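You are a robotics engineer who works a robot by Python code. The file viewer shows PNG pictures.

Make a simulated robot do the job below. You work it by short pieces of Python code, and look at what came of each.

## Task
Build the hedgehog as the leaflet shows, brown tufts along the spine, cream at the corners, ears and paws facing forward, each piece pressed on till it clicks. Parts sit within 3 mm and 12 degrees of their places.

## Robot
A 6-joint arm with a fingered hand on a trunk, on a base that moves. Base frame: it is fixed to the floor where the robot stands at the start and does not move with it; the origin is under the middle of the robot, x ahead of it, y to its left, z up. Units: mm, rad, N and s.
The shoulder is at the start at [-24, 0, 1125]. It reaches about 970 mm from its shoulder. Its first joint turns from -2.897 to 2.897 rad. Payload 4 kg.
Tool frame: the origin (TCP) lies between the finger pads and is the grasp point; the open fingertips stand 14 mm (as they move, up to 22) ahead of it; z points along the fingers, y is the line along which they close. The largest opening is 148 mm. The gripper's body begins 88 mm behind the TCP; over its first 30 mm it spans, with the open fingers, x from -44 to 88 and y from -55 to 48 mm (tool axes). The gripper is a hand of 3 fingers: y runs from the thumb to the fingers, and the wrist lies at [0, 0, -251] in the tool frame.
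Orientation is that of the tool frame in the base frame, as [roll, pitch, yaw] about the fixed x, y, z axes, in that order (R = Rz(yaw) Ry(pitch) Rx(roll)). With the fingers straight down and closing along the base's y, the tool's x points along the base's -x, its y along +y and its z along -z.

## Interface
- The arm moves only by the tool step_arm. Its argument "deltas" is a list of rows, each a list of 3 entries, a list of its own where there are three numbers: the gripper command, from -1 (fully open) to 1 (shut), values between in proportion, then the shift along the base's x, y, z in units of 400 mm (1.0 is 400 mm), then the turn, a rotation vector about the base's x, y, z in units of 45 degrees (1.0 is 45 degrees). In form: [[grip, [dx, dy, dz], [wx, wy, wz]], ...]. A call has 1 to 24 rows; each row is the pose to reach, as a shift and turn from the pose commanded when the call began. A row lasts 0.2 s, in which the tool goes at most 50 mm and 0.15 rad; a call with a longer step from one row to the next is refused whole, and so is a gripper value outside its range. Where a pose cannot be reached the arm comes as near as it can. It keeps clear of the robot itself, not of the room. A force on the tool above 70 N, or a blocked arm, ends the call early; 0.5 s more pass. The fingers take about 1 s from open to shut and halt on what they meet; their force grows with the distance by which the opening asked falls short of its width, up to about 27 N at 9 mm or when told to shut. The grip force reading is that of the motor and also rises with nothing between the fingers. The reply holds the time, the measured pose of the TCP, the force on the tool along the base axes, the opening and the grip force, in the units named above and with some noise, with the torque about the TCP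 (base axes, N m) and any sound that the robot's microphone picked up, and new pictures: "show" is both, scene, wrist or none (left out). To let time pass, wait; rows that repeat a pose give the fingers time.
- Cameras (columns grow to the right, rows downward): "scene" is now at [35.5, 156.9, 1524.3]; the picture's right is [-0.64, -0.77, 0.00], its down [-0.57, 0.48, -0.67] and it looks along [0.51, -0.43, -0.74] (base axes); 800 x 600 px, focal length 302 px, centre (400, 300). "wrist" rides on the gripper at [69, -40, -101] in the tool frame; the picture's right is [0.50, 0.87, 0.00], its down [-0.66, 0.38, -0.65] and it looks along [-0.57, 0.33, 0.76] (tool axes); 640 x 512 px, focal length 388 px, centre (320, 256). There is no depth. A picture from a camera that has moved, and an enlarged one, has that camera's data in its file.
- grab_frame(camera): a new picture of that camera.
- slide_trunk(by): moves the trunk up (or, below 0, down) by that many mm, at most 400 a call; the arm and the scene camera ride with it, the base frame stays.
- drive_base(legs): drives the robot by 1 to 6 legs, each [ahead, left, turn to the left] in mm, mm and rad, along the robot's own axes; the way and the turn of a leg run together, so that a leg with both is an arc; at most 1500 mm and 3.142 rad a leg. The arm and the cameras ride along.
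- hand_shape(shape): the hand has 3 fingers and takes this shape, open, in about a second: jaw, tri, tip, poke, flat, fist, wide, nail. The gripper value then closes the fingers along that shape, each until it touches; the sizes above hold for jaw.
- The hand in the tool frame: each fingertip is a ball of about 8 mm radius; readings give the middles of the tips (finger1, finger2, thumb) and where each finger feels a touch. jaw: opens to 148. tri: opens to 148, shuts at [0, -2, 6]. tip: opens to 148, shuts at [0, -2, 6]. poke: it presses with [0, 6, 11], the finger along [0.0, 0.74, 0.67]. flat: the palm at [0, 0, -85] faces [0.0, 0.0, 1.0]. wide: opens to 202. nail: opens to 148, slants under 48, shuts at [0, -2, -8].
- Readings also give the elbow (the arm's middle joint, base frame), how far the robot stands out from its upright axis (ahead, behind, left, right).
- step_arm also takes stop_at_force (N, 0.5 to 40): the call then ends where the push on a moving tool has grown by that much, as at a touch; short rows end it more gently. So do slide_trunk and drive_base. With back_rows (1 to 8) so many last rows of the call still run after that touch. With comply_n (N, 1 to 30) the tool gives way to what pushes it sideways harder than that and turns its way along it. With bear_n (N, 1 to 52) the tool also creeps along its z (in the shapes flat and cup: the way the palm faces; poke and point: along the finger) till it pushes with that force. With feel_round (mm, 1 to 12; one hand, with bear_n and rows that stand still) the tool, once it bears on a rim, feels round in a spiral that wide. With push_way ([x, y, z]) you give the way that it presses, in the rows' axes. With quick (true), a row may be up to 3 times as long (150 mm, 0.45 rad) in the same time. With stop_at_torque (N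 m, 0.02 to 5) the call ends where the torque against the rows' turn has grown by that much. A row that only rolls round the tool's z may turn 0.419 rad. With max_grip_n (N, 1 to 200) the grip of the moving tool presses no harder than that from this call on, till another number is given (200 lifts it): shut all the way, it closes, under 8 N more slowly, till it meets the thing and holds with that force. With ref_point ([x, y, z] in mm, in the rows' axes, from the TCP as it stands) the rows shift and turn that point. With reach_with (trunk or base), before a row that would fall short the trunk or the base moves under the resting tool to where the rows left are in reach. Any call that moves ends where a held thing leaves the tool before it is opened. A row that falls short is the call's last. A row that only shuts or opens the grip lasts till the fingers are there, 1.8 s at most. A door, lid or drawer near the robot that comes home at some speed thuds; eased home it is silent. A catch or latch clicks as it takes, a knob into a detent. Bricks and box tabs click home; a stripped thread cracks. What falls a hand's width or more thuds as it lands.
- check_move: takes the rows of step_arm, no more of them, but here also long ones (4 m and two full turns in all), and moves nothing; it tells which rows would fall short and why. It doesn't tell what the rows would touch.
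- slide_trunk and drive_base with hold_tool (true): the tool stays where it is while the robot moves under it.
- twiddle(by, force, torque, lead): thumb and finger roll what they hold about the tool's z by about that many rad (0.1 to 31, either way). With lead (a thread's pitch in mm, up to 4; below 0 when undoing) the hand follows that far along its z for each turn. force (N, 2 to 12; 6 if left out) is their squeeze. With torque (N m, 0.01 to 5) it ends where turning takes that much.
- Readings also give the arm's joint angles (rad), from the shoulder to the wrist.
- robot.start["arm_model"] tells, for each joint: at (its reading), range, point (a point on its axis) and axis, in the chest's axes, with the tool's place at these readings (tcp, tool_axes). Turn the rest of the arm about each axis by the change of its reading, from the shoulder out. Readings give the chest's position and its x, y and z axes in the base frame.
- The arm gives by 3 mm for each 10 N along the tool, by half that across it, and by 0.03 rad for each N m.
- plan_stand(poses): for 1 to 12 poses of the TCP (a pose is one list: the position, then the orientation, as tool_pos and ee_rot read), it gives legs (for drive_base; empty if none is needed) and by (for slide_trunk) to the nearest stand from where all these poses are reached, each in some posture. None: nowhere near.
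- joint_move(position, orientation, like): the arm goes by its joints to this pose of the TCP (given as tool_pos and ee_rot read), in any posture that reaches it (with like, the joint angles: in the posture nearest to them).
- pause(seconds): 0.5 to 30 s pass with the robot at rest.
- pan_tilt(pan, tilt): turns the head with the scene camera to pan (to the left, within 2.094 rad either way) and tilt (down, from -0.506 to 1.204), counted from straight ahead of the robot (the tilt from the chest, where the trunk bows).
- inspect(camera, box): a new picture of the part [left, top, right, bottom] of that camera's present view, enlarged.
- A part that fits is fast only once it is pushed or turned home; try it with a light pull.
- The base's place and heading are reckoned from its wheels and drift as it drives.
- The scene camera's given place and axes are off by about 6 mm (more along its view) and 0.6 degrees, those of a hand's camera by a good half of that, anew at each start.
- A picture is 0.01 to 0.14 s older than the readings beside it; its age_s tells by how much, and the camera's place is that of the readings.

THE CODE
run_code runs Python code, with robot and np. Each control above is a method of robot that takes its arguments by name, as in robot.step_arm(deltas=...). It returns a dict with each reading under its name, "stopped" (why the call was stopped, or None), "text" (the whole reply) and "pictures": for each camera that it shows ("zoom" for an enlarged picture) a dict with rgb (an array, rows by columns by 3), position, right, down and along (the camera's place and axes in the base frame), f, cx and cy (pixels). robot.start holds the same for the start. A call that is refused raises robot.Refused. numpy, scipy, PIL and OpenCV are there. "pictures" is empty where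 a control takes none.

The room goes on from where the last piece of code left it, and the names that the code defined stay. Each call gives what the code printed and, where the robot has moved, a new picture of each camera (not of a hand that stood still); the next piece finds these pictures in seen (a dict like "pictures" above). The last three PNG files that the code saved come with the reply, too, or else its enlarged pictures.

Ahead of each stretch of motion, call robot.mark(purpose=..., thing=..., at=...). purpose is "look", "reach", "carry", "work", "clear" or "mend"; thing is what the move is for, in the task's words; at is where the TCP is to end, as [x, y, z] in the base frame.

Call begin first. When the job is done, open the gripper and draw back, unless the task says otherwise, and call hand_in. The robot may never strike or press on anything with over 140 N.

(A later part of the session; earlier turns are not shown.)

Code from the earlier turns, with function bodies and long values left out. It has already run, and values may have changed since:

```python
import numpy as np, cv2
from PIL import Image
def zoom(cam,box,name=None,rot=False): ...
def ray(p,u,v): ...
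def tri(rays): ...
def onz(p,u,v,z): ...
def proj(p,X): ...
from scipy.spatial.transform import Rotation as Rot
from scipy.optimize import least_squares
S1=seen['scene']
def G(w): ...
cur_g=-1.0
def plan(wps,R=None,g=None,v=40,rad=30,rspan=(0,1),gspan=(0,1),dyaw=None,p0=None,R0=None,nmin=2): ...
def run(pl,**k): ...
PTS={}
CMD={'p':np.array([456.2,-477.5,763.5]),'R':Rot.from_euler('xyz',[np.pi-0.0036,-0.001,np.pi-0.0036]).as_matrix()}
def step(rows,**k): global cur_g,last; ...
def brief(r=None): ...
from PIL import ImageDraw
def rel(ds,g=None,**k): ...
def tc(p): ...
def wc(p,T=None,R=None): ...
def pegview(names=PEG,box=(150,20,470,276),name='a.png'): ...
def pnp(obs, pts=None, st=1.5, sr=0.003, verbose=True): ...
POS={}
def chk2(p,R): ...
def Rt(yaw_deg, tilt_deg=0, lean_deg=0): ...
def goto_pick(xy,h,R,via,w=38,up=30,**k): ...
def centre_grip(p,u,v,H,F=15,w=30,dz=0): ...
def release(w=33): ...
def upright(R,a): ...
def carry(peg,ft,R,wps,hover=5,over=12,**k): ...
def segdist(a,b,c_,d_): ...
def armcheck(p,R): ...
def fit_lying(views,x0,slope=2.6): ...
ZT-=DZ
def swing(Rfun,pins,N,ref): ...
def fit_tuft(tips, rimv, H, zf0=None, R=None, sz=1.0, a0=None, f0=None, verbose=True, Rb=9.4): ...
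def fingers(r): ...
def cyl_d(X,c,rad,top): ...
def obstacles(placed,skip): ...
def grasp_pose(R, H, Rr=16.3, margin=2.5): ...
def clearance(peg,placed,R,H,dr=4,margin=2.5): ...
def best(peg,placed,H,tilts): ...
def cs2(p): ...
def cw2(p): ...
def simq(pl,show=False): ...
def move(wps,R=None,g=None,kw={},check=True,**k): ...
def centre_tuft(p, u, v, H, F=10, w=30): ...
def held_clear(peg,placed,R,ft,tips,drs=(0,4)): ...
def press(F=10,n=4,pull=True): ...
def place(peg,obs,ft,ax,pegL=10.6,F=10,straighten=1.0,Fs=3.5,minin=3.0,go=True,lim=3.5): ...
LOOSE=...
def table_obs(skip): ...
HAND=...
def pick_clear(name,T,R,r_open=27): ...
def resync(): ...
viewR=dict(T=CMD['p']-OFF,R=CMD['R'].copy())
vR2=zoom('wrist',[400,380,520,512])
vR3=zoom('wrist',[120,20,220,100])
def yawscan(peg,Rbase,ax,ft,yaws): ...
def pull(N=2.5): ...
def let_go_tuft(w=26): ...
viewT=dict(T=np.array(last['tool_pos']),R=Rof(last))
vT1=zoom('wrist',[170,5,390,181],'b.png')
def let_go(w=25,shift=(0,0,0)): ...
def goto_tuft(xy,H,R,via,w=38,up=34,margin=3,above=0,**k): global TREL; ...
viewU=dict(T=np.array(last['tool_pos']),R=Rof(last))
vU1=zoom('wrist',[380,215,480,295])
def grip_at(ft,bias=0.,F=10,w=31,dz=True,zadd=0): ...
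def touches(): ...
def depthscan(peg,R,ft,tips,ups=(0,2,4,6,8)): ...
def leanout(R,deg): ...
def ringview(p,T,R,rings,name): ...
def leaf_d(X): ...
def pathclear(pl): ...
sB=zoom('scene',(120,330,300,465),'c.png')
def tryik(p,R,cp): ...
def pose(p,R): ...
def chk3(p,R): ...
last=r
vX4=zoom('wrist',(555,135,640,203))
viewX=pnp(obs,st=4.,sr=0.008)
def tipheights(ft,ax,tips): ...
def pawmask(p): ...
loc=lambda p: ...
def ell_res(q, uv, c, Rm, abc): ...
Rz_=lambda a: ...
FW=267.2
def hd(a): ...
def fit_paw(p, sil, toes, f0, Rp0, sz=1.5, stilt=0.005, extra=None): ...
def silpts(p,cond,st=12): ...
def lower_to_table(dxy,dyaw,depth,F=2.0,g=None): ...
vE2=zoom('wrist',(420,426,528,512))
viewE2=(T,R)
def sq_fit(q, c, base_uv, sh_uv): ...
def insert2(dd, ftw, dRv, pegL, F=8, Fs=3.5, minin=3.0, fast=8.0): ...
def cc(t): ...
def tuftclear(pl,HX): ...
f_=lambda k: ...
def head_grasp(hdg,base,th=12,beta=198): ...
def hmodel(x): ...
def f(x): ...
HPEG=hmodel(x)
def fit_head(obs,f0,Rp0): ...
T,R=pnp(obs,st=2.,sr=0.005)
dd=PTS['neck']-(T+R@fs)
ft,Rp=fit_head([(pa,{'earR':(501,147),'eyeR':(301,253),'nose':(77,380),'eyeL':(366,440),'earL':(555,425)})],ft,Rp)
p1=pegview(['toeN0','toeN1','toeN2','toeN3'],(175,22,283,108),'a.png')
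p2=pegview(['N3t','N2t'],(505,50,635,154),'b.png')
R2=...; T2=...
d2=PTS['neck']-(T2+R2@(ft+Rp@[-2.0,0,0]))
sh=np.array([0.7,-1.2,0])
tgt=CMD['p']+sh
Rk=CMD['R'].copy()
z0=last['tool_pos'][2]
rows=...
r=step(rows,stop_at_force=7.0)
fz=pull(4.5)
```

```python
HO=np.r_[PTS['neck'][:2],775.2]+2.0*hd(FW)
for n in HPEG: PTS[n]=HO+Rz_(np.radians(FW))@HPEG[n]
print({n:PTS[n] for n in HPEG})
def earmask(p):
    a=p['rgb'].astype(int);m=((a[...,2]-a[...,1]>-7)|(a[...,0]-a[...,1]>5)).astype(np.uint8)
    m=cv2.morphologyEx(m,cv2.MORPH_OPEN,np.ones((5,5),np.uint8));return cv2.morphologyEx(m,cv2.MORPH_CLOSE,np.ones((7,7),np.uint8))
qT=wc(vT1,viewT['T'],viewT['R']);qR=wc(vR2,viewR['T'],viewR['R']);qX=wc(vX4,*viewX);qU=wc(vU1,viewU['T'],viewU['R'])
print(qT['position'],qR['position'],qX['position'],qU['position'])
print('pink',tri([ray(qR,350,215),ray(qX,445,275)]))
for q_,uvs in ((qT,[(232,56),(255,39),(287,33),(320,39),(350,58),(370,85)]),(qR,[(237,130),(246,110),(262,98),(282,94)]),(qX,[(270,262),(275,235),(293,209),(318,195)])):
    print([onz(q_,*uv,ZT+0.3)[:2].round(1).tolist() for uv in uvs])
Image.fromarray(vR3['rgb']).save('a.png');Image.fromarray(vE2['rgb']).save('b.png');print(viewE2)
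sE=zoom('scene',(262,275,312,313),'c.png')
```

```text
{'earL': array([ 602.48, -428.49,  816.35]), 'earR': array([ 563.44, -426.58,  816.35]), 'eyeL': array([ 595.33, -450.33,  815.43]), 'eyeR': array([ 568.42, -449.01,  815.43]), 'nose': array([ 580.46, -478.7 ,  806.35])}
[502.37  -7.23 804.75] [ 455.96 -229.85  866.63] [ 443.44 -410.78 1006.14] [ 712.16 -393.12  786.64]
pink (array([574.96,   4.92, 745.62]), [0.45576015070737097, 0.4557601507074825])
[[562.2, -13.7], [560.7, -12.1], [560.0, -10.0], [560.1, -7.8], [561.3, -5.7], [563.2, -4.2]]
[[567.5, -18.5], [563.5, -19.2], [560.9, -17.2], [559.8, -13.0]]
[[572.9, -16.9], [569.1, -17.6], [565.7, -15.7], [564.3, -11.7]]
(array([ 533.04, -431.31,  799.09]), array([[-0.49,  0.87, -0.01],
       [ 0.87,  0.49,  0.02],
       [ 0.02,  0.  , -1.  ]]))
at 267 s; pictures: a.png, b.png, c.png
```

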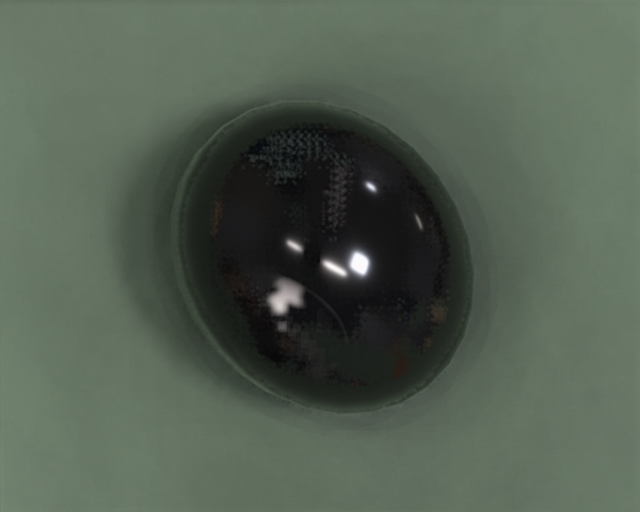

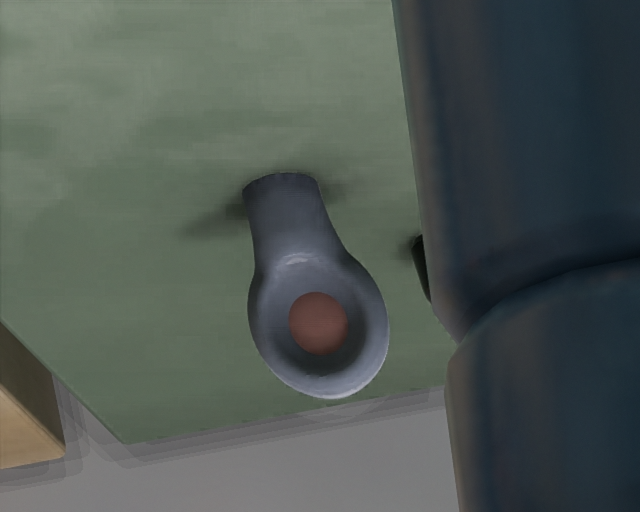

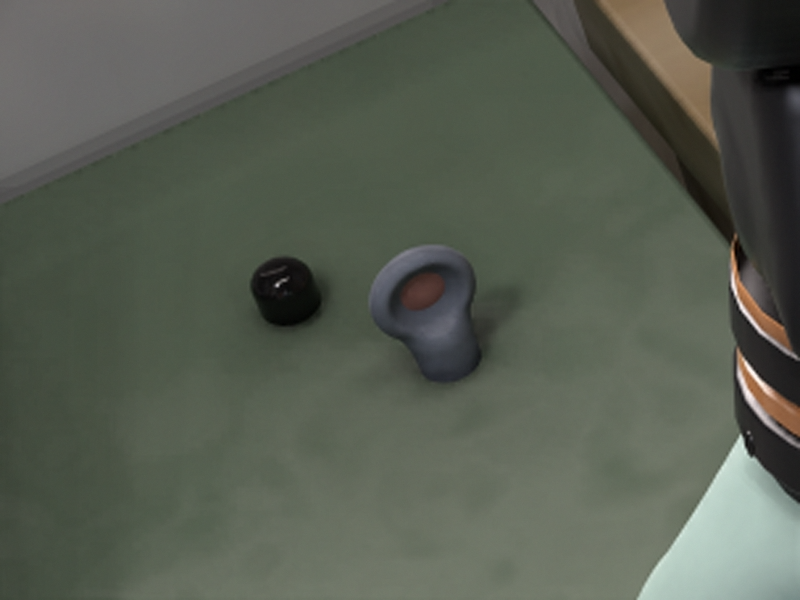

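```python
qE=wc(vE2,*viewE2);qSE=cs2(sE)
def cyl_res(q,uvs,o_,a,r0):
    out=[]
    for uv in uvs:
        o,d=ray(q,*uv);n=np.cross(d,a);n/=np.linalg.norm(n);out.append(abs((o_-o)@n)-r0)
    return out
def rim_res(q,uvs,o_,a,r0):
    out=[]
    for uv in uvs:
        o,d=ray(q,*uv);X=o+d*((o_-o)@a)/(d@a);rd=(X-o_)/np.linalg.norm(X-o_);t=np.cross(a,rd);n=np.cross(t,d);n/=np.linalg.norm(n)
        out.append((np.linalg.norm(X-o_)-r0)*abs(n@rd))
    return out
EV=[dict(q=qT,e=0,rim=[(232,56),(255,39),(287,33),(320,39),(350,58)],side=[(212,120),(211,160),(376,120),(373,180)],cup=[(366,270),(361,325),(348,385),(330,432),(305,467),(275,477),(250,468)],pink=None),
    dict(q=qR,e=0,rim=[(237,130),(246,110),(262,98),(280,94)],side=[(247,157),(262,175),(302,108),(318,123)],cup=[(375,147),(400,170),(414,205),(412,245),(395,275),(362,289),(325,278),(298,250),(286,220)],pink=(350,215)),
    dict(q=qX,e=0,rim=[(270,262),(275,235),(293,209),(316,195)],side=[(290,282),(315,290),(345,199),(370,203)],cup=[(425,196),(460,192),(500,205),(525,235),(533,270),(520,310),(485,340),(440,354),(400,348),(372,330)],pink=(445,275)),
    dict(q=qU,e=1,rim=[],side=[(199,115),(198,130)],cup=[(172,195),(162,245),(170,305),(200,360),(250,396),(305,409),(360,396),(410,358),(445,305),(458,250)],pink=(304,257)),
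    dict(q=qE,e=1,rim=[(248,183),(265,175),(285,172),(308,176)],side=[(246,205),(250,228),(322,198),(330,222)],cup=[(249,295),(250,325),(265,360),(295,387),(330,399),(362,390),(383,362),(389,325),(380,292),(362,266)],pink=(318,323)),
    dict(q=qSE,e=1,rim=[(425,377),(446,382),(468,376)],side=[(412,355),(476,335)],cup=[(400,254),(432,245),(460,252),(474,272),(381,272),(370,298),(378,326)],pink=(422,290))]
def f(x):
    r0,a,b,c,e,zc,pf,pz=x[:8];out=[]
    for i,v in enumerate(EV):
        o_=np.r_[x[8+3*v['e']:10+3*v['e']],ZT];Rh=Rz_(x[10+3*v['e']]);q=v['q']
        o_=o_+np.array(q['right'])*x[14+2*i]+np.array(q['down'])*x[15+2*i];up=np.array([0,0,1.])
        w=0.15 if i<5 else 0.3
        out+=list(np.r_[rim_res(q,v['rim'],o_+up*.3,up,r0),cyl_res(q,v['side'],o_,up,r0),ell_res(q,v['cup'],o_+Rh@[e,0,zc],Rh,np.array([a,b,c]))]/w)
        if v['pink']:
            X=o_+Rh@[pf,0,pz];out+=list((proj(q,X)-v['pink'])*np.linalg.norm(X-q['position'])/q['f']/w)
        out+=list(x[14+2*i:16+2*i]/1.5)
    return np.array(out)
s=least_squares(f,np.r_[6.3,4.5,10,11.5,0,21,-1,21,567,-11,np.radians(268),868,-466,np.radians(160),np.zeros(12)]);x=s.x
print(x[:8],x[8:10],np.degrees(x[10]),x[11:13],np.degrees(x[13]),x[14:],np.sqrt((s.fun**2).mean()))
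cov=np.linalg.inv(s.jac.T@s.jac);print(np.sqrt(np.diag(cov))[:14],np.degrees(np.sqrt(np.diag(cov))[[10,13]]));EAR=x.copy()
```

```text
[ 6.01  4.51 10.38 10.92 -0.58 19.09 -0.28 19.89] [568.24 -10.57] 261.01966590456186 [ 865.31 -465.13] 180.7160793424153 [ 1.29 -1.83 -0.36 -2.3  -1.43  1.95  1.72 -0.79 -0.95  2.49  0.77 -2.95] 0.8248239804266023
[0.04 0.23 0.05 0.11 0.14 0.12 0.23 0.13 0.42 0.95 0.02 1.23 0.84 0.03] [1.19 1.48]
at 267 s; pictures: none, as the robot has not moved
```

```python
THING='ear';POS['ear1']=EAR[8:10].copy();POS['ear2']=EAR[11:13].copy()
OFF=np.array([-0.7,0.6,0.3])
RF=Rt(111);T_=np.r_[POS['ear1'],ZT+26.3]-0.6*hd(261)+1.2*hd(261)*0+OFF
robot.mark(purpose='reach',thing='ear',at=[float(x) for x in T_])
p0=CMD['p'].copy();up=-CMD['R'][:,2]
wps=[p0+[up[0]*45,up[1]*45,60],np.array([584,-420,906.]),np.array([575,-230,906.]),T_+[0,0,70],T_]
pl=plan(wps,RF,G(34),p0=p0,R0=CMD['R'],rad=35,v=48,rspan=(0.15,0.8),gspan=(0.15,0.6));assert simq(pl);tuftclear(pl,np.vstack([fingers(37).reshape(-1,3),HAND]));pathclear(pl)
r=run(pl);brief()
pc=zoom('wrist',(240,170,400,298),'a.png')
```

```text
rows 17 max err 0.0 min|q6| 0.83 q4 max 1.75 q7 -1.1 0.48 max step 0.2 end [-0.77  1.    0.    0.94 -0.15  1.07  0.48]
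tufts [5, 7, 13, 25, 37, 30, 28, 27, 40, 71, 107, 146, 183, 201, 201, 199, 198]
leaflet [160, 166, 175, 178, 167, 152, 150, 153, 153, 149, 146, 142, 137, 126, 115, 108, 105]
clock=270.4 | tool_pos=[567.4, -10.8, 763.0] | ee_rot=[-3.138, -0.003, 1.938] | wrist_force=[0.8, 0.0, -0.6] | moment=[0.01, -0.03, -0.01] | gripper_width=32.7 | finger_force=0.1 | fingertips=[[22.1, 11.7, 5.9], [-21.8, 13.7, 6.2], [0.2, -24.7, 6.1]] | joint angles=[-0.77, 1.005, 0.0, 0.93, -0.145, 1.075, 0.468]
at 270 s; pictures: scene, wrist, a.png
```

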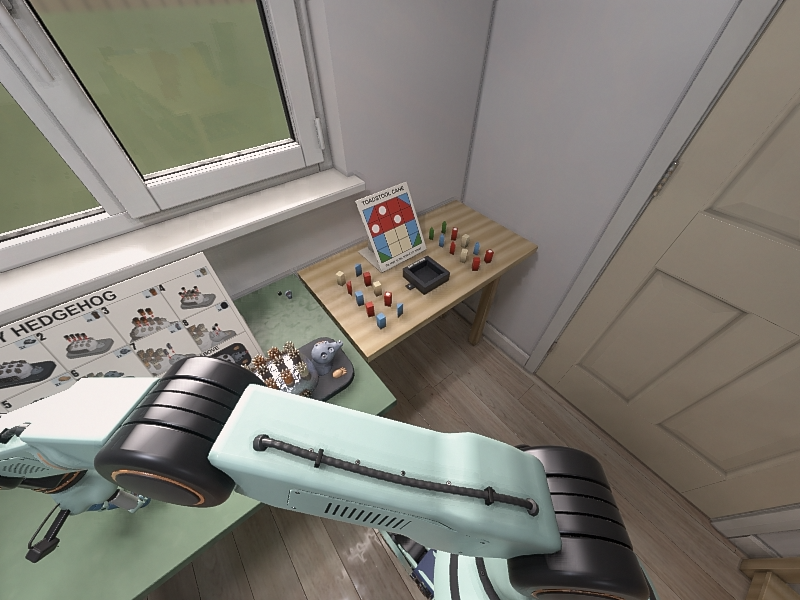

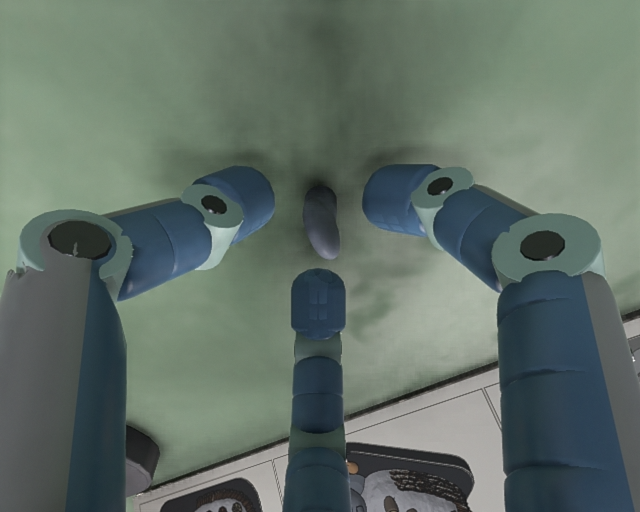

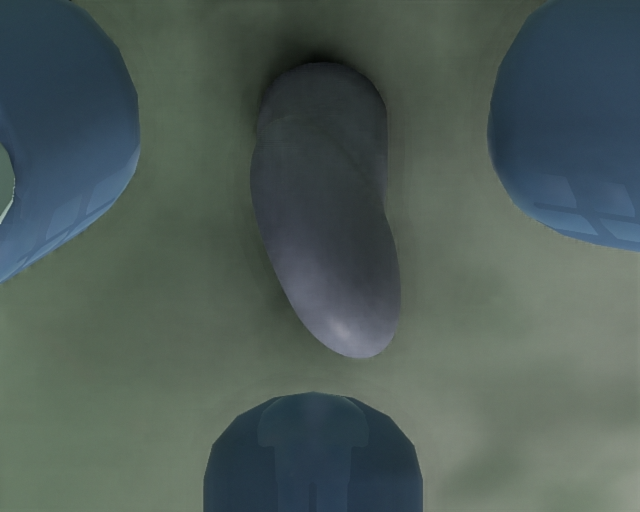

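```python
pz=zoom('wrist',(267,176,375,262))
m=earmask(pz);n_,lab,st_,_=cv2.connectedComponentsWithStats(m);k=lab[256,320];mm=(lab==k).astype(np.uint8)
cs_,_=cv2.findContours(mm,cv2.RETR_EXTERNAL,cv2.CHAIN_APPROX_NONE);c=cs_[0][:,0,:]
im=Image.fromarray(np.clip(pz['rgb']*1.7,0,255).astype(np.uint8));d=ImageDraw.Draw(im)
for u,v in c[::14]: d.ellipse([u-1,v-1,u+1,v+1],fill=(255,0,0))
im.save('a.png');print(c[::28].tolist())
```

```text
[[317, 42], [292, 48], [270, 61], [248, 71], [236, 93], [225, 118], [221, 146], [220, 174], [212, 202], [210, 230], [213, 258], [218, 286], [226, 314], [236, 342], [248, 370], [260, 398], [276, 426], [296, 454], [323, 479], [351, 493], [379, 496], [407, 484], [425, 457], [431, 429], [433, 401], [432, 373], [428, 345], [422, 317], [412, 289], [410, 261], [413, 233], [414, 205], [415, 177], [414, 149], [411, 121], [398, 93], [378, 73], [355, 60], [333, 49]]
at 270 s; pictures: a.png
```

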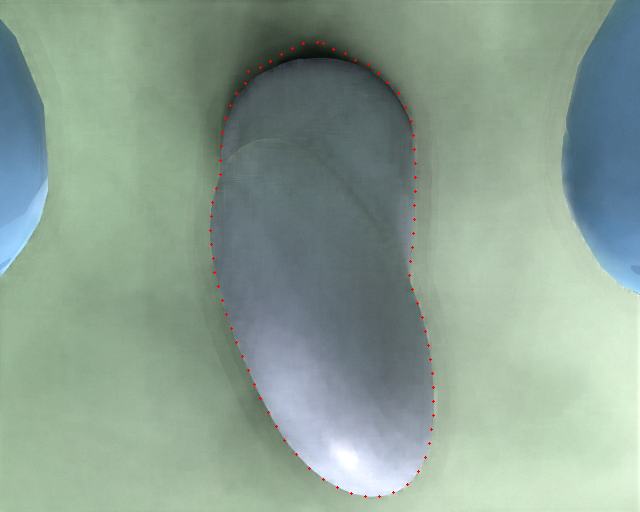

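```python
from scipy.spatial import ConvexHull
uu,vv=np.meshgrid(np.linspace(0,2*np.pi,72,endpoint=False),np.linspace(-np.pi/2,np.pi/2,31));SPH=np.c_[np.sin(vv).ravel(),(np.cos(vv)*np.cos(uu)).ravel(),(np.cos(vv)*np.sin(uu)).ravel()]
def cup_pts(m):
    a1,a2,b,c,e,zc=m;P=SPH*[1,b,c];P[:,0]*=np.where(P[:,0]>0,a2,a1);return P+[e,0,zc]
def hull_res(q,uvs,P):
    V=P-np.array(q['position']);z=V@np.array(q['along']);U=np.c_[V@np.array(q['right']),V@np.array(q['down'])]/z[:,None]
    E=ConvexHull(U).equations;o=(np.array(uvs,float)-[q['cx'],q['cy']])/q['f']
    return (o@E[:,:2].T+E[:,2]).max(1)*z.mean()
T0=CMD['p']-OFF;R0=CMD['R'];qH1=wc(pz,T0,R0)
cupz=[tuple(v) for v in c[::14] if (v[1]>195 and v[0]<330) or v[1]>310]
EV=EV[:6]+[dict(q=qH1,e=0,rim=[(245,88),(280,65),(318,58),(355,63),(388,83)],side=[(222,150),(414,150),(414,190),(413,225)],cup=cupz,pink=None)]
def f(x):
    r0=x[0];m=x[1:7];pf,pz_=x[7:9];out=[];CPt=cup_pts(m)
    for i,v in enumerate(EV):
        o_=np.r_[x[9+3*v['e']:11+3*v['e']],ZT];Rh=Rz_(x[11+3*v['e']]);q=v['q']
        o_=o_+np.array(q['right'])*x[15+2*i]+np.array(q['down'])*x[16+2*i];up=np.array([0,0,1.])
        w=[.12,.2,.2,.15,.2,.4,.12][i]
        out+=list(np.r_[rim_res(q,v['rim'],o_+up*.3,up,r0),cyl_res(q,v['side'],o_,up,r0),hull_res(q,v['cup'],o_+CPt@Rh.T)]/w)
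        if v['pink']:
            X=o_+Rh@[pf,0,pz_];out+=list((proj(q,X)-v['pink'])*np.linalg.norm(X-q['position'])/q['f']/w)
        out+=list(x[15+2*i:17+2*i]/1.5)
    return np.array(out)
s=least_squares(f,np.r_[6.0,4.5,4,10.4,10.9,-.6,19.1,-.3,19.9,EAR[8:14],EAR[14:],0,0],diff_step=None,x_scale='jac');x=s.x
print(x[:9],x[9:11],np.degrees(x[11]),x[12:14],np.degrees(x[14]),x[15:],np.sqrt((s.fun**2).mean()));print(s.fun[-len(cupz)-11:].round(1))
EARM=dict(r0=x[0],m=x[1:7].copy(),pink=np.array([x[7],0,x[8]]));EAR2=x.copy();CUP=cup_pts(EARM['m'])
def fit_ear(p,rim,side,cup,pink,f0,Rp0,sz=1.0,stilt=0.004,syaw=0.2):
    q=tc(p)
    def f(x):
        Rp=Rp0@Rot.from_rotvec(x[3:]).as_matrix();o=x[:3];a=Rp[:,2]
        out=list(np.r_[rim_res(q,rim,o+a*.3,a,EARM['r0']),cyl_res(q,side,o,a,EARM['r0']),hull_res(q,cup,o+CUP@Rp.T)]/0.12)
        if pink: X=o+Rp@EARM['pink'];out+=list((proj(q,X)-pink)*np.linalg.norm(X-q['position'])/q['f']/0.2)
        return np.r_[out,(o-f0)@Rp0[:,2]/sz,x[3:5]/stilt,x[5]/syaw]
    s=least_squares(f,np.r_[f0,0,0,0],x_scale=[1,1,1,.05,.05,.05]);x=s.x
    print('foot',x[:3],'exp',f0,'rot deg',np.degrees(x[3:]),'rms',np.sqrt((s.fun**2).mean()).round(2));return x[:3],Rp0@Rot.from_rotvec(x[3:]).as_matrix()
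v=EV[-1];ft,Rp=fit_ear(pz,v['rim'],v['side'],v['cup'],None,np.array([0,0,26.6]),R0.T@Rz_(np.radians(261)))
print(R0@ft)
```

```text
[ 5.98  4.76  3.84 10.37 11.01 -0.35 19.2  -0.24 19.99] [568.21  -9.37] 259.8571279637371 [ 865.49 -465.14] 180.2846352779993 [ 0.1  -2.   -1.16 -2.37 -2.36  2.12  1.7  -0.95 -0.98  2.36  0.84 -2.8   0.13 -1.6 ] 0.7664962085438634
[-0.6 -0.2  0.1  0.9  0.8 -0.4  0.5 -0.5 -1.9  0.6  0.4  0.6  0.3 -0.   0.5 -0.3 -0.6 -0.6 -0.9 -0.9 -1.1 -1.  -0.6 -0.   0.1  0.6  1.4  1.2  1.4  1.1  0.4
 -0.1 -0.6 -0.8 -0.5  0.3  0.5  0.5  0.2 -0.2 -0.  -0.3 -0.1 -0.1 -0.1  0.1  0.2  0.6  0.1 -1.1]
foot [ 1.87 -0.46 27.14] exp [ 0.   0.  26.6] rot deg [ 0.04  0.03 -1.33] rms 0.65
[ -1.1    1.58 -27.14]
at 270 s; pictures: none, as the robot has not moved
```

```python
d=R0@(ft-np.array([1.39,0.8,25.5]));print(d);dd=list(map(float,d/400));rv=[0,0,float(-1.3/45)]
r=step([[G(26),dd,rv],[G(19),dd,rv],[G(14),dd,rv],[1.0,dd,rv]],max_grip_n=8);brief()
r=rel([[0,0,3],[0,0,8]],max_grip_n=4);brief()
pz=zoom('wrist',(267,176,375,262))
Image.fromarray(np.clip(pz['rgb']*1.7,0,255).astype(np.uint8)).save('a.png')
```

```text
[-1.35 -0.01 -1.64]
clock=272.4 | tool_pos=[566.7, -10.2, 761.5] | ee_rot=[-3.139, -0.002, 1.918] | wrist_force=[0.4, 0.5, 0.6] | moment=[-0.02, 0.03, 0.01] | gripper_width=18.5 | finger_force=8.4 | fingertips=[[8.7, 5.0, 3.4], [-9.9, 6.3, 3.1], [-0.3, -13.2, 4.3]] | joint angles=[-0.771, 1.004, 0.0, 0.939, -0.147, 1.068, 0.49]
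   stopped: None {'mean force': [-0.24, 0.21, 0.04], 'touch': [[3.8, 2.5, 4.0], [-4.3, 6.5, 3.6], [1.7, -8.0, 3.9]]}
clock=273.2 | tool_pos=[565.5, -9.4, 768.9] | ee_rot=[-3.139, -0.004, 1.918] | wrist_force=[0.2, -0.1, -0.7] | moment=[-0.01, 0.01, 0.04] | gripper_width=17.6 | finger_force=4.6 | fingertips=[[10.1, 6.6, 3.9], [-10.6, 5.5, 4.0], [-0.3, -13.2, 4.3]] | joint angles=[-0.775, 0.991, 0.0, 0.941, -0.147, 1.079, 0.492]
   stopped: None {'touch': [[3.8, 3.8, 5.5], [-3.3, 7.9, 4.7], [2.9, -6.8, 4.9]]}
at 273 s; pictures: scene, wrist, a.png
```

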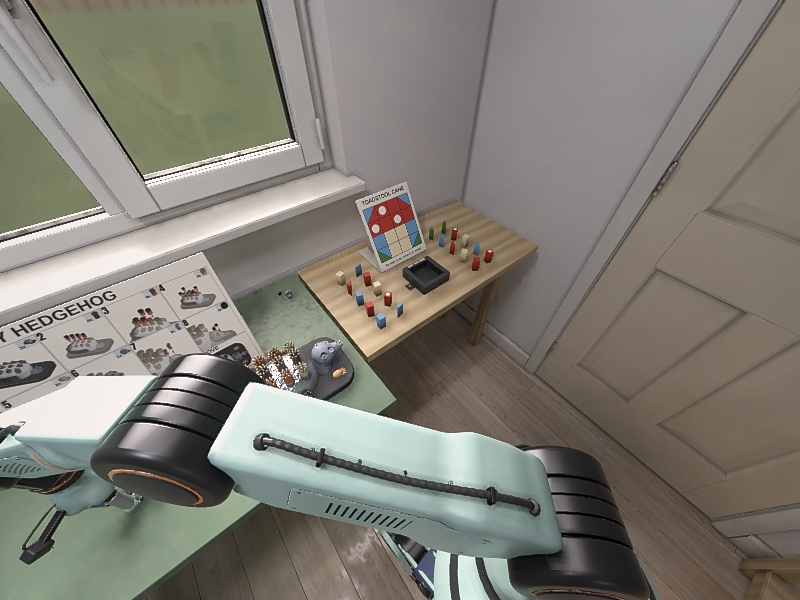

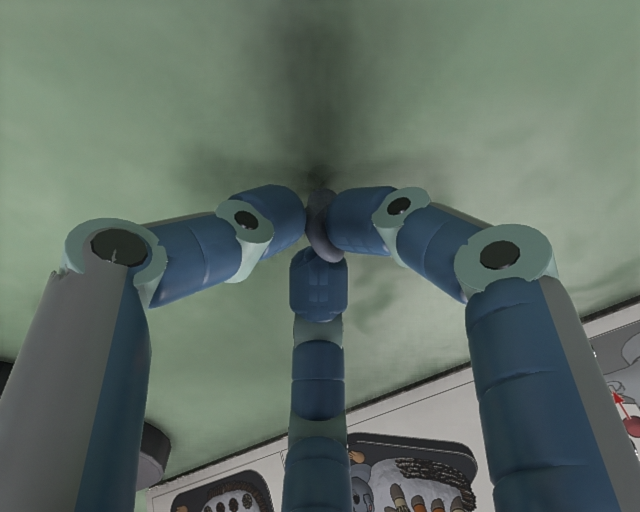

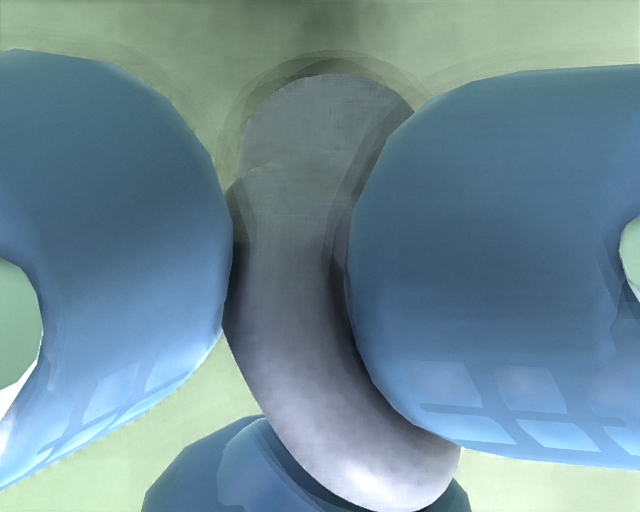

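```python
Rp0=Rp.copy();Rp0=(Rz_(np.radians(-1.3))@R0).T@(R0@Rp)
E_rim=[(250,112),(275,88),(305,75),(335,73),(370,80),(400,97)];E_side=[(241,160)];E_cup=[(226,192),(224,335),(243,380),(265,415),(290,452),(320,484),(355,503),(430,503),(452,480),(460,455)]
ft,Rp=fit_ear(pz,E_rim,E_side,E_cup,None,np.array([1.39,0.8,25.5]),Rp0,sz=0.7,stilt=0.06,syaw=0.1)
Rw=CMD['R']@Rp;print('heading',np.degrees(np.arctan2(Rw[1,0],Rw[0,0]))%360,'up',Rw[:,2])
print((np.array([[3.8,3.1,4.8],[-3.8,7.2,4.2],[2.3,-7.4,4.4]])-ft)@Rp)
def earview(p,ft,Rp,name):
    q=tc(p);im=Image.fromarray(np.clip(p['rgb']*1.5,0,255).astype(np.uint8));d=ImageDraw.Draw(im)
    U=np.array([proj(q,X) for X in ft+CUP[::2]@Rp.T]);h=ConvexHull(U)
    for u,v in U[h.vertices]: d.ellipse([u-1,v-1,u+1,v+1],fill=(255,0,0))
    for a in np.linspace(0,2*np.pi,36):
        u,v=proj(q,ft+Rp@[EARM['r0']*np.cos(a),EARM['r0']*np.sin(a),0.3]);d.ellipse([u-1,v-1,u+1,v+1],fill=(255,255,0))
    im.save(name)
pz2=zoom('wrist',(262,178,382,274));earview(pz2,ft,Rp,'a.png')
```

```text
foot [ 2.3   0.51 25.67] exp [ 1.39  0.8  25.5 ] rot deg [-0.44  0.88  6.95] rms 0.7
heading 266.61348151215907 up [ 0.   -0.02  1.  ]
[[-2.74  1.67 20.84]
 [ 2.63  8.42 21.56]
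 [ 2.75 -7.4  21.27]]
at 273 s; pictures: a.png
```

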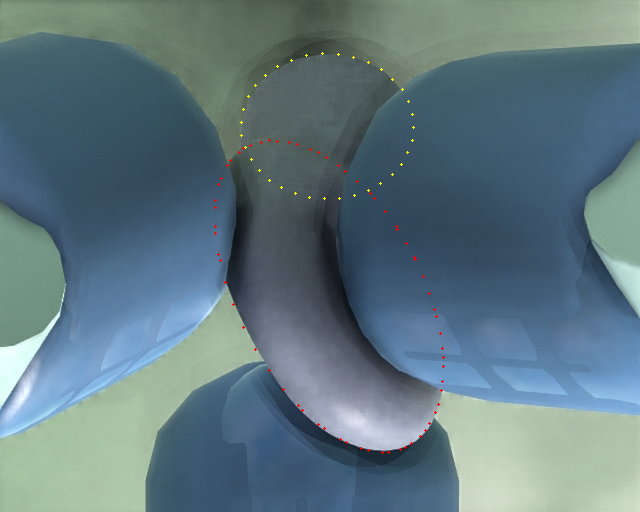

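```python
RP=Rz_(np.radians(FW))@Rp.T
rr=np.linalg.norm(np.array(last['fingertips'])[:,:2],axis=1);HX=np.vstack([fingers(rr[i])[i] for i in range(3)]+[HAND]);HH=np.vstack([HX,ft+Rp@[0,0,9]])
P_=PTS['earR']+OFF-RP@ft+[0,0,13];p0=CMD['p'].copy()
wps=[p0+[0,-8,55],np.array([563,-215,908.]),np.array([562,-415,908.]),P_+[0,0,22],P_]
pl=plan(wps,RP,p0=p0,R0=CMD['R'],rad=35,v=48);assert simq(pl);tuftclear(pl,HH)
robot.mark(purpose='carry',thing='ear',at=[float(x) for x in P_-[0,0,20]])
r=run(pl);brief()
pz=zoom('wrist',(262,160,400,270));earview(pz,ft,Rp,'b.png')
HN=list(HPEG)
pn=pegview(HN+['toeN0','toeN3','N3t','F3t','toeF0'],(0,0,640,512),'a.png')
```

```text
rows 15 max err 0.0 min|q6| 0.75 q4 max 1.87 q7 -0.19 0.5 max step 0.14 end [-0.12  0.33  0.    1.87 -0.06  0.75 -0.19]
tufts [199, 199, 194, 164, 126, 90, 61, 39, 28, 24, 24, 34, 26, 15, 11]
clock=276.7 | tool_pos=[562.0, -427.4, 855.9] | ee_rot=[3.141, 0.014, 1.921] | wrist_force=[-0.3, -0.1, -0.3] | moment=[-0.01, -0.03, 0.01] | gripper_width=14.1 | finger_force=4.1 | fingertips=[[10.1, 6.6, 3.9], [-10.7, 7.5, 4.4], [-0.3, -13.0, 4.7]] | joint angles=[-0.119, 0.328, 0.0, 1.869, -0.052, 0.754, -0.188]
   stopped: None {'touch': [[4.1, 3.2, 5.1], [-3.8, 8.6, 4.6], [1.7, -6.4, 5.2]]}
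at 277 s; pictures: scene, wrist, b.png, a.png
```

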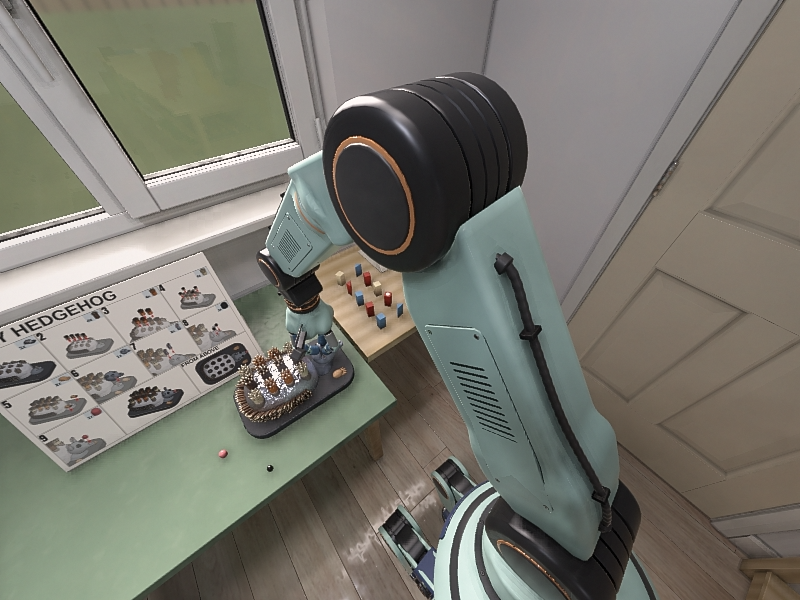

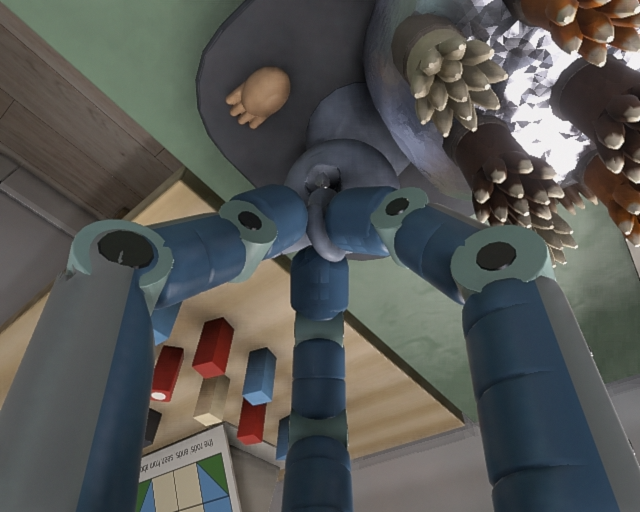

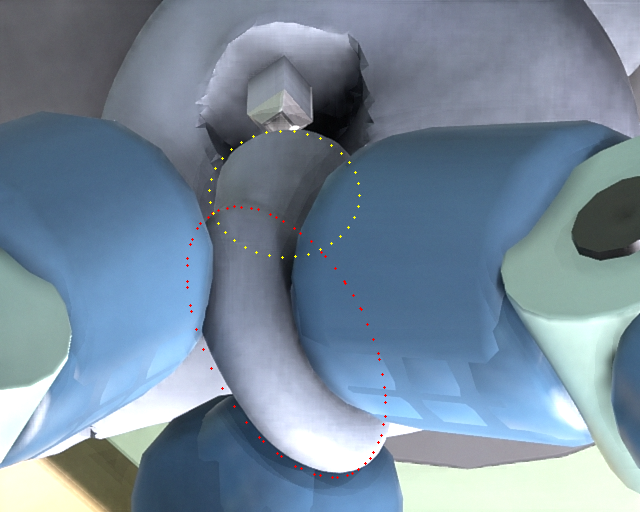

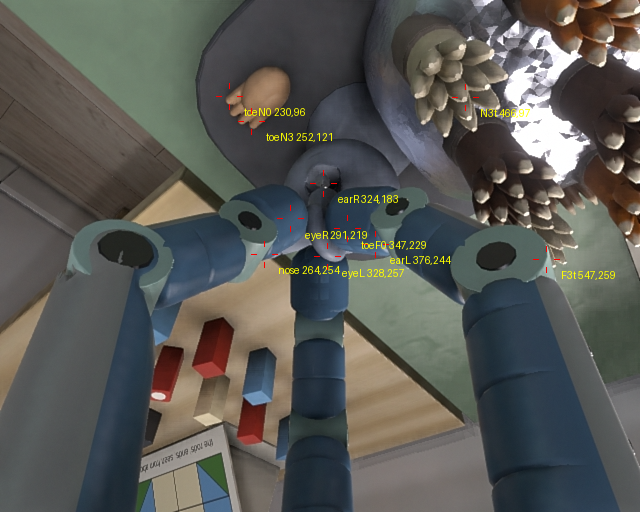

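```python
pz=zoom('wrist',(262,166,388,267));Image.fromarray(np.clip(pz['rgb']*1.4,0,255).astype(np.uint8)).save('a.png')
p1=pegview(['toeN0','toeN1','toeN2','toeN3'],(205,55,313,141),'b.png')
p2=pegview(['N3t','M3t'],(410,55,590,215),'c.png')
```

```text
at 277 s; pictures: a.png, b.png, c.png
```

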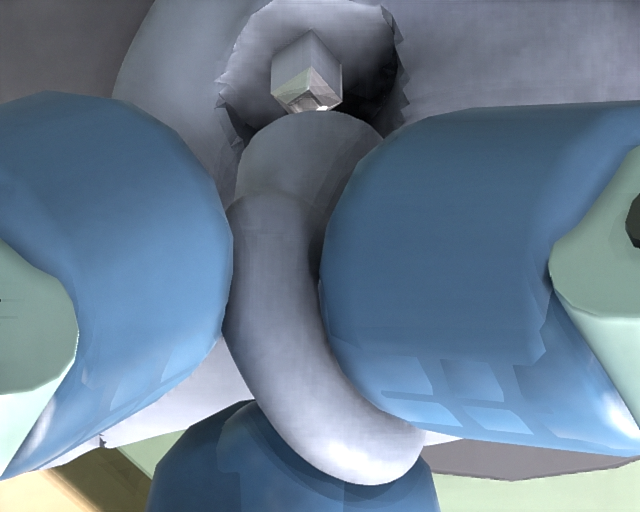

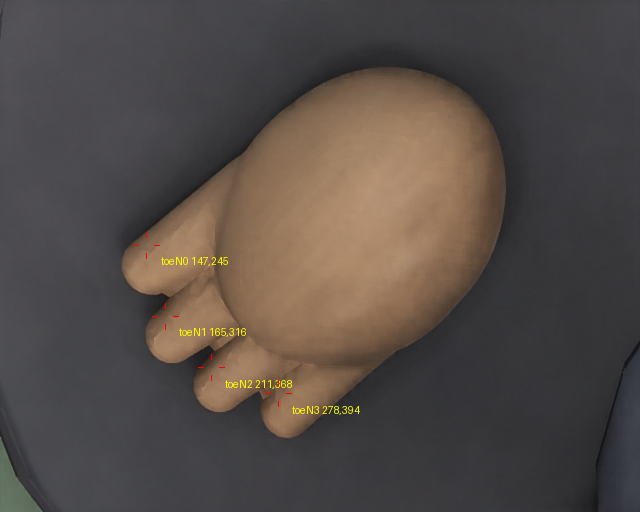

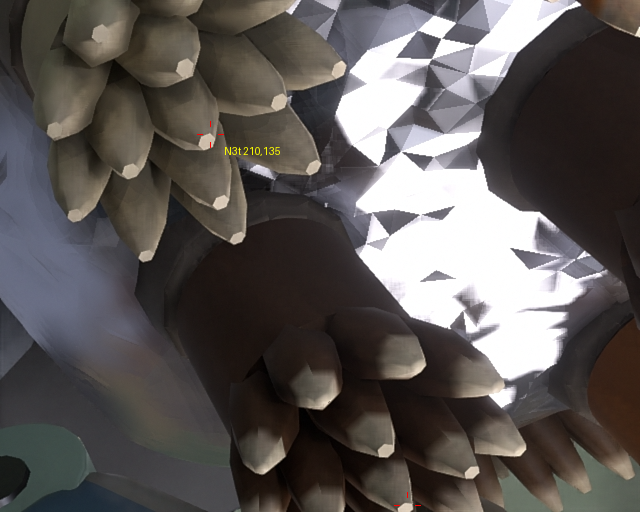

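```python
ft,Rp=fit_ear(pz,[(248,143),(270,122),(300,112),(330,111),(358,120),(378,134)],[(236,185)],[(227,208),(223,335),(238,368),(257,402),(280,438),(305,463),(335,480),(365,485),(395,480),(414,464),(423,440)],None,ft,Rp,sz=0.4,stilt=0.04,syaw=0.1)
obs=[(p1,{'toeN0':(150,267),'toeN1':(173,336),'toeN2':(219,385),'toeN3':(287,411)}),(p2,{'N3t':(206,141),'M3t':(404,511)})]
T,R=pnp(obs,st=2.,sr=0.005);print('peg by others',onz(wc(pz,T,R),307,106,PTS['earR'][2]),PTS['earR'])
sq_fit(wc(pz,T,R),onz(wc(pz,T,R),307,106,PTS['earR'][2]),[((1,-1),(272,63)),((-1,-1),(312,31)),((-1,1),(343,66))],[((1,-1),(272,93)),((-1,-1),(311,66)),((-1,1),(343,101))])
T2,R2=pnp(obs+[(pz,{'earR':(307,106)})],st=2.,sr=0.005)
for T_,R_ in ((T,R),(T2,R2)):
    Rw=R_@Rp;print('heading',np.degrees(np.arctan2(Rw[1,0],Rw[0,0]))%360,'up',Rw[:,2],'to peg',onz(wc(pz,T_,R_),307,106,PTS['earR'][2])-(T_+R_@ft))
```

```text
foot [ 2.56  0.86 25.73] exp [ 2.3   0.51 25.67] rot deg [ 0.48  0.15 -0.05] rms 0.69
pnp dT [-0.78  0.48  0.12] dR [ 1.8   5.49 -6.28] res px [ 3.66 -1.84 -0.97 -0.6  -0.72  1.37 -2.39  0.51 -0.94  1.47  1.32 -0.98]
peg by others [ 563.51 -427.54  816.35] [ 563.44 -426.58  816.35]
[  2.03 809.85 815.04] 269.6961206594348 [ 0.7 -2.2 -0.8  1.4  0.1  0.9 -1.   1.2 -0.4 -0.6  0.3 -0.6]
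pnp dT [-0.04  0.62 -0.75] dR [-0.71 12.89 -4.39] res px [ 3.06 -1.76 -1.71 -0.2  -1.49  2.17 -3.08  1.7  -2.66  0.59  1.16  3.1   4.48 -5.15]
heading 266.7886255268424 up [-0. -0.  1.] to peg [  0.75  -1.85 -13.06]
heading 266.89638454552755 up [ 0. -0.  1.] to peg [  0.26  -1.53 -12.18]
at 277 s; pictures: none, as the robot has not moved
```

```python
for n in HPEG: PTS[n]=PTS[n]+[0,-0.7,0]
def insert3(dd,ftw,dRv,pegL,F=8,Fs=3.0,grip=8,minin=2.5):
    dR=Rot.from_rotvec(dRv);base=(ftw-dR.as_matrix()@ftw)+np.array([dd[0],dd[1],0]);rv=np.array(dRv)/(np.pi/4)
    depth=-dd[2]+pegL;z0=last['tool_pos'][2]+base[2];tgt=CMD['p']+base;Rk=dR.as_matrix()@CMD['R']
    robot.mark(purpose='work',thing=THING,at=[float(x) for x in tgt-[0,0,depth]])
    g0=max(0.5,-dd[2]-1.5);n=max(2,int(np.ceil(g0/4.5)))
    zs=list(g0*np.arange(1,n+1)/n)+list(np.arange(g0+1.5,depth-0.3,1.8))+[depth+1.2]
    rows=[[cur_g,list(map(float,(base*min(1,(i+1)/1.7)-[0,0,z])/400)),list(map(float,rv*min(1,(i+1)/1.7)))] for i,z in enumerate(zs)]
    r=step(rows,stop_at_force=Fs,max_grip_n=grip);CMD['p'][:2]=tgt[:2];CMD['R']=Rk;brief()
    went=z0-r['tool_pos'][2];print('went',round(went,1),'of',round(depth,1))
    heard=r.get('heard')
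    if not heard and went<depth-minin: print('NOT IN');return None
    if not heard: heard=press(F)
    return heard
def pull2(mm=2.0):
    up=max(last['wrist_force'][2],0)*0.15+mm
    CMDz=CMD['p'][2];up+=max(0,last['tool_pos'][2]-CMDz)
    r=rel([[0,0,up*.5],[0,0,up],[0,0,up],[0,0,up]]);print('pull',r.get('mean force'),r['wrist_force'],r['tool_pos'],r.get('heard'),r.get('touch'),r['stopped'])
    return r['mean force'][2]
dd=np.array([0.6,-1.75,-12.8])
h=insert3(dd,R@ft,np.array([0,0,np.radians(0.5)]),6.8,F=7,grip=7);print(h)
if h: pull2(1.5)
pz=zoom('wrist',(262,166,388,267));earview(pz,ft,Rp,'a.png')
```

```text
clock=279.0 | tool_pos=[562.9, -428.0, 838.4] | ee_rot=[3.141, 0.014, 1.928] | wrist_force=[-2.3, 1.2, -0.5] | moment=[0.01, -0.01, -0.02] | gripper_width=14.1 | finger_force=6.8 | fingertips=[[9.7, 5.3, 3.8], [-9.7, 5.6, 3.5], [-0.3, -12.0, 3.2]] | joint angles=[-0.115, 0.361, 0.0, 1.878, -0.052, 0.714, -0.201]
   stopped: stopped in row 8: the force on the tool changed by as much as was asked; the commanded pose now lies on the row's line, as far along as the tool got {'touch': [[5.3, 3.7, 5.1], [-3.0, 6.6, 5.4], [1.5, -7.0, 5.6]], 'heard': 'snap', 'stopped in row 8': "the force on the tool changed by as much as was asked; the commanded pose now lies on the row's line, as far along as the tool got"}
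went 17.5 of 19.6
snap
pull [-1.94, 1.84, -1.73] [-1.9, 2.2, -2.2] [563.1, -428.2, 838.7] None [[4.8, 2.5, 4.7], [-3.4, 7.5, 4.8], [2.6, -7.5, 5.3]] None
at 280 s; pictures: scene, wrist, a.png
```

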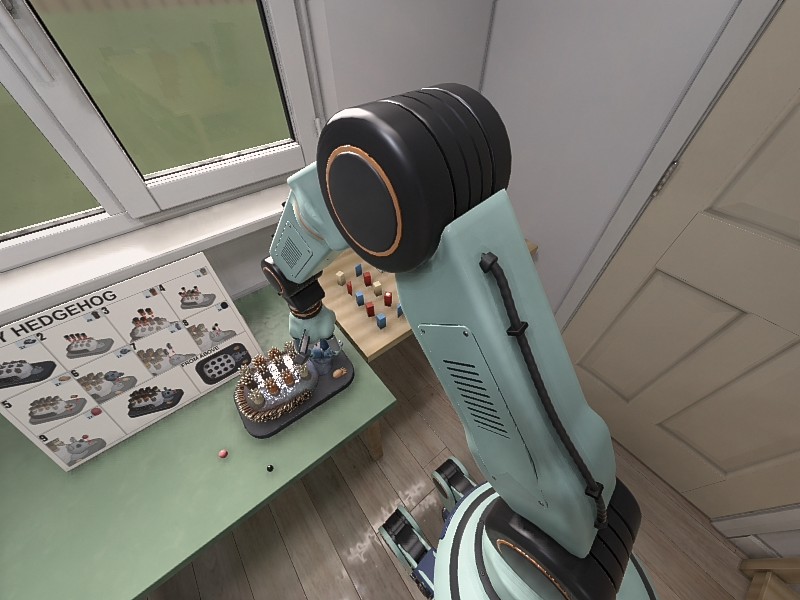

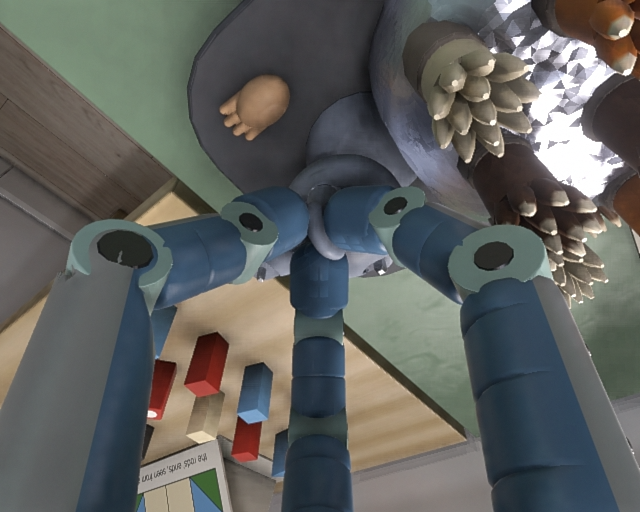

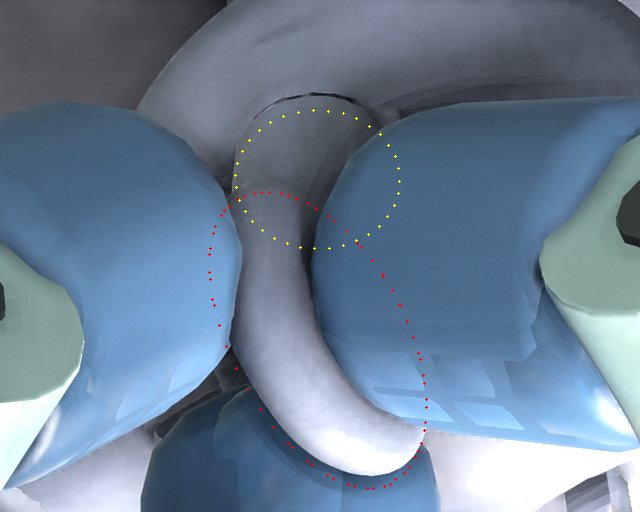

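```python
LOOSE.pop('ear1')
let_go(22,(-1.0,0.8,1.2))
sN=robot.grab_frame(camera='scene')['pictures']['scene']
print({k:sB[k] for k in sB if k!='rgb'});print({k:sN[k] for k in sN if k!='rgb'})
s1_=dict(sB);s1_.update(f=sN['f'],cx=sN['cx'],cy=sN['cy'])
print('sill corner',tri([ray(cs2(s1_),388,197),ray(cs2(sN),365,181)]))
print('table back right',onz(cs2(sN),297,273,ZT),onz(cs2(s1_),314,292,ZT),'back edge',onz(cs2(sN),240,302,ZT))
zoom('scene',(200,130,400,280),'a.png');Image.fromarray(S1['rgb']).save('b.png');print(S1['position'])
```

```text
clock=281.2 | tool_pos=[561.6, -429.3, 840.6] | ee_rot=[3.141, 0.014, 1.928] | wrist_force=[-0.5, 0.2, -0.2] | moment=[0.03, 0.0, 0.0] | gripper_width=22.0 | finger_force=0.1 | fingertips=[[15.5, 8.6, 5.6], [-16.2, 8.9, 5.9], [0.1, -18.0, 6.2]] | joint angles=[-0.117, 0.354, 0.0, 1.88, -0.054, 0.717, -0.197]
{'position': array([ 280.2, -322.6, 1423.3]), 'right': array([-0.64, -0.77,  0.  ]), 'down': array([-0.57,  0.48, -0.67]), 'along': array([ 0.51, -0.43, -0.74]), 'f': 1340.1, 'cx': 1244.4, 'cy': -133.3, 'age_s': 0.069}
{'position': array([ 161.1, -323.6, 1423.3]), 'right': array([-0.64, -0.77,  0.  ]), 'down': array([-0.57,  0.48, -0.67]), 'along': array([ 0.51, -0.43, -0.74]), 'f': 301.5, 'cx': 400.0, 'cy': 300.0, 'age_s': 0.071}
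sill corner (array([ 921.13, -815.2 ,  981.73]), [2.160892558321577, 2.160892558321532])
table back right [ 960.   -537.01  735.55] [ 962.47 -536.87  735.55] back edge [ 952.19 -341.16  735.55]
[ 184.6 -190.7 1524.3]
at 281 s; pictures: scene, wrist, a.png, b.png
```

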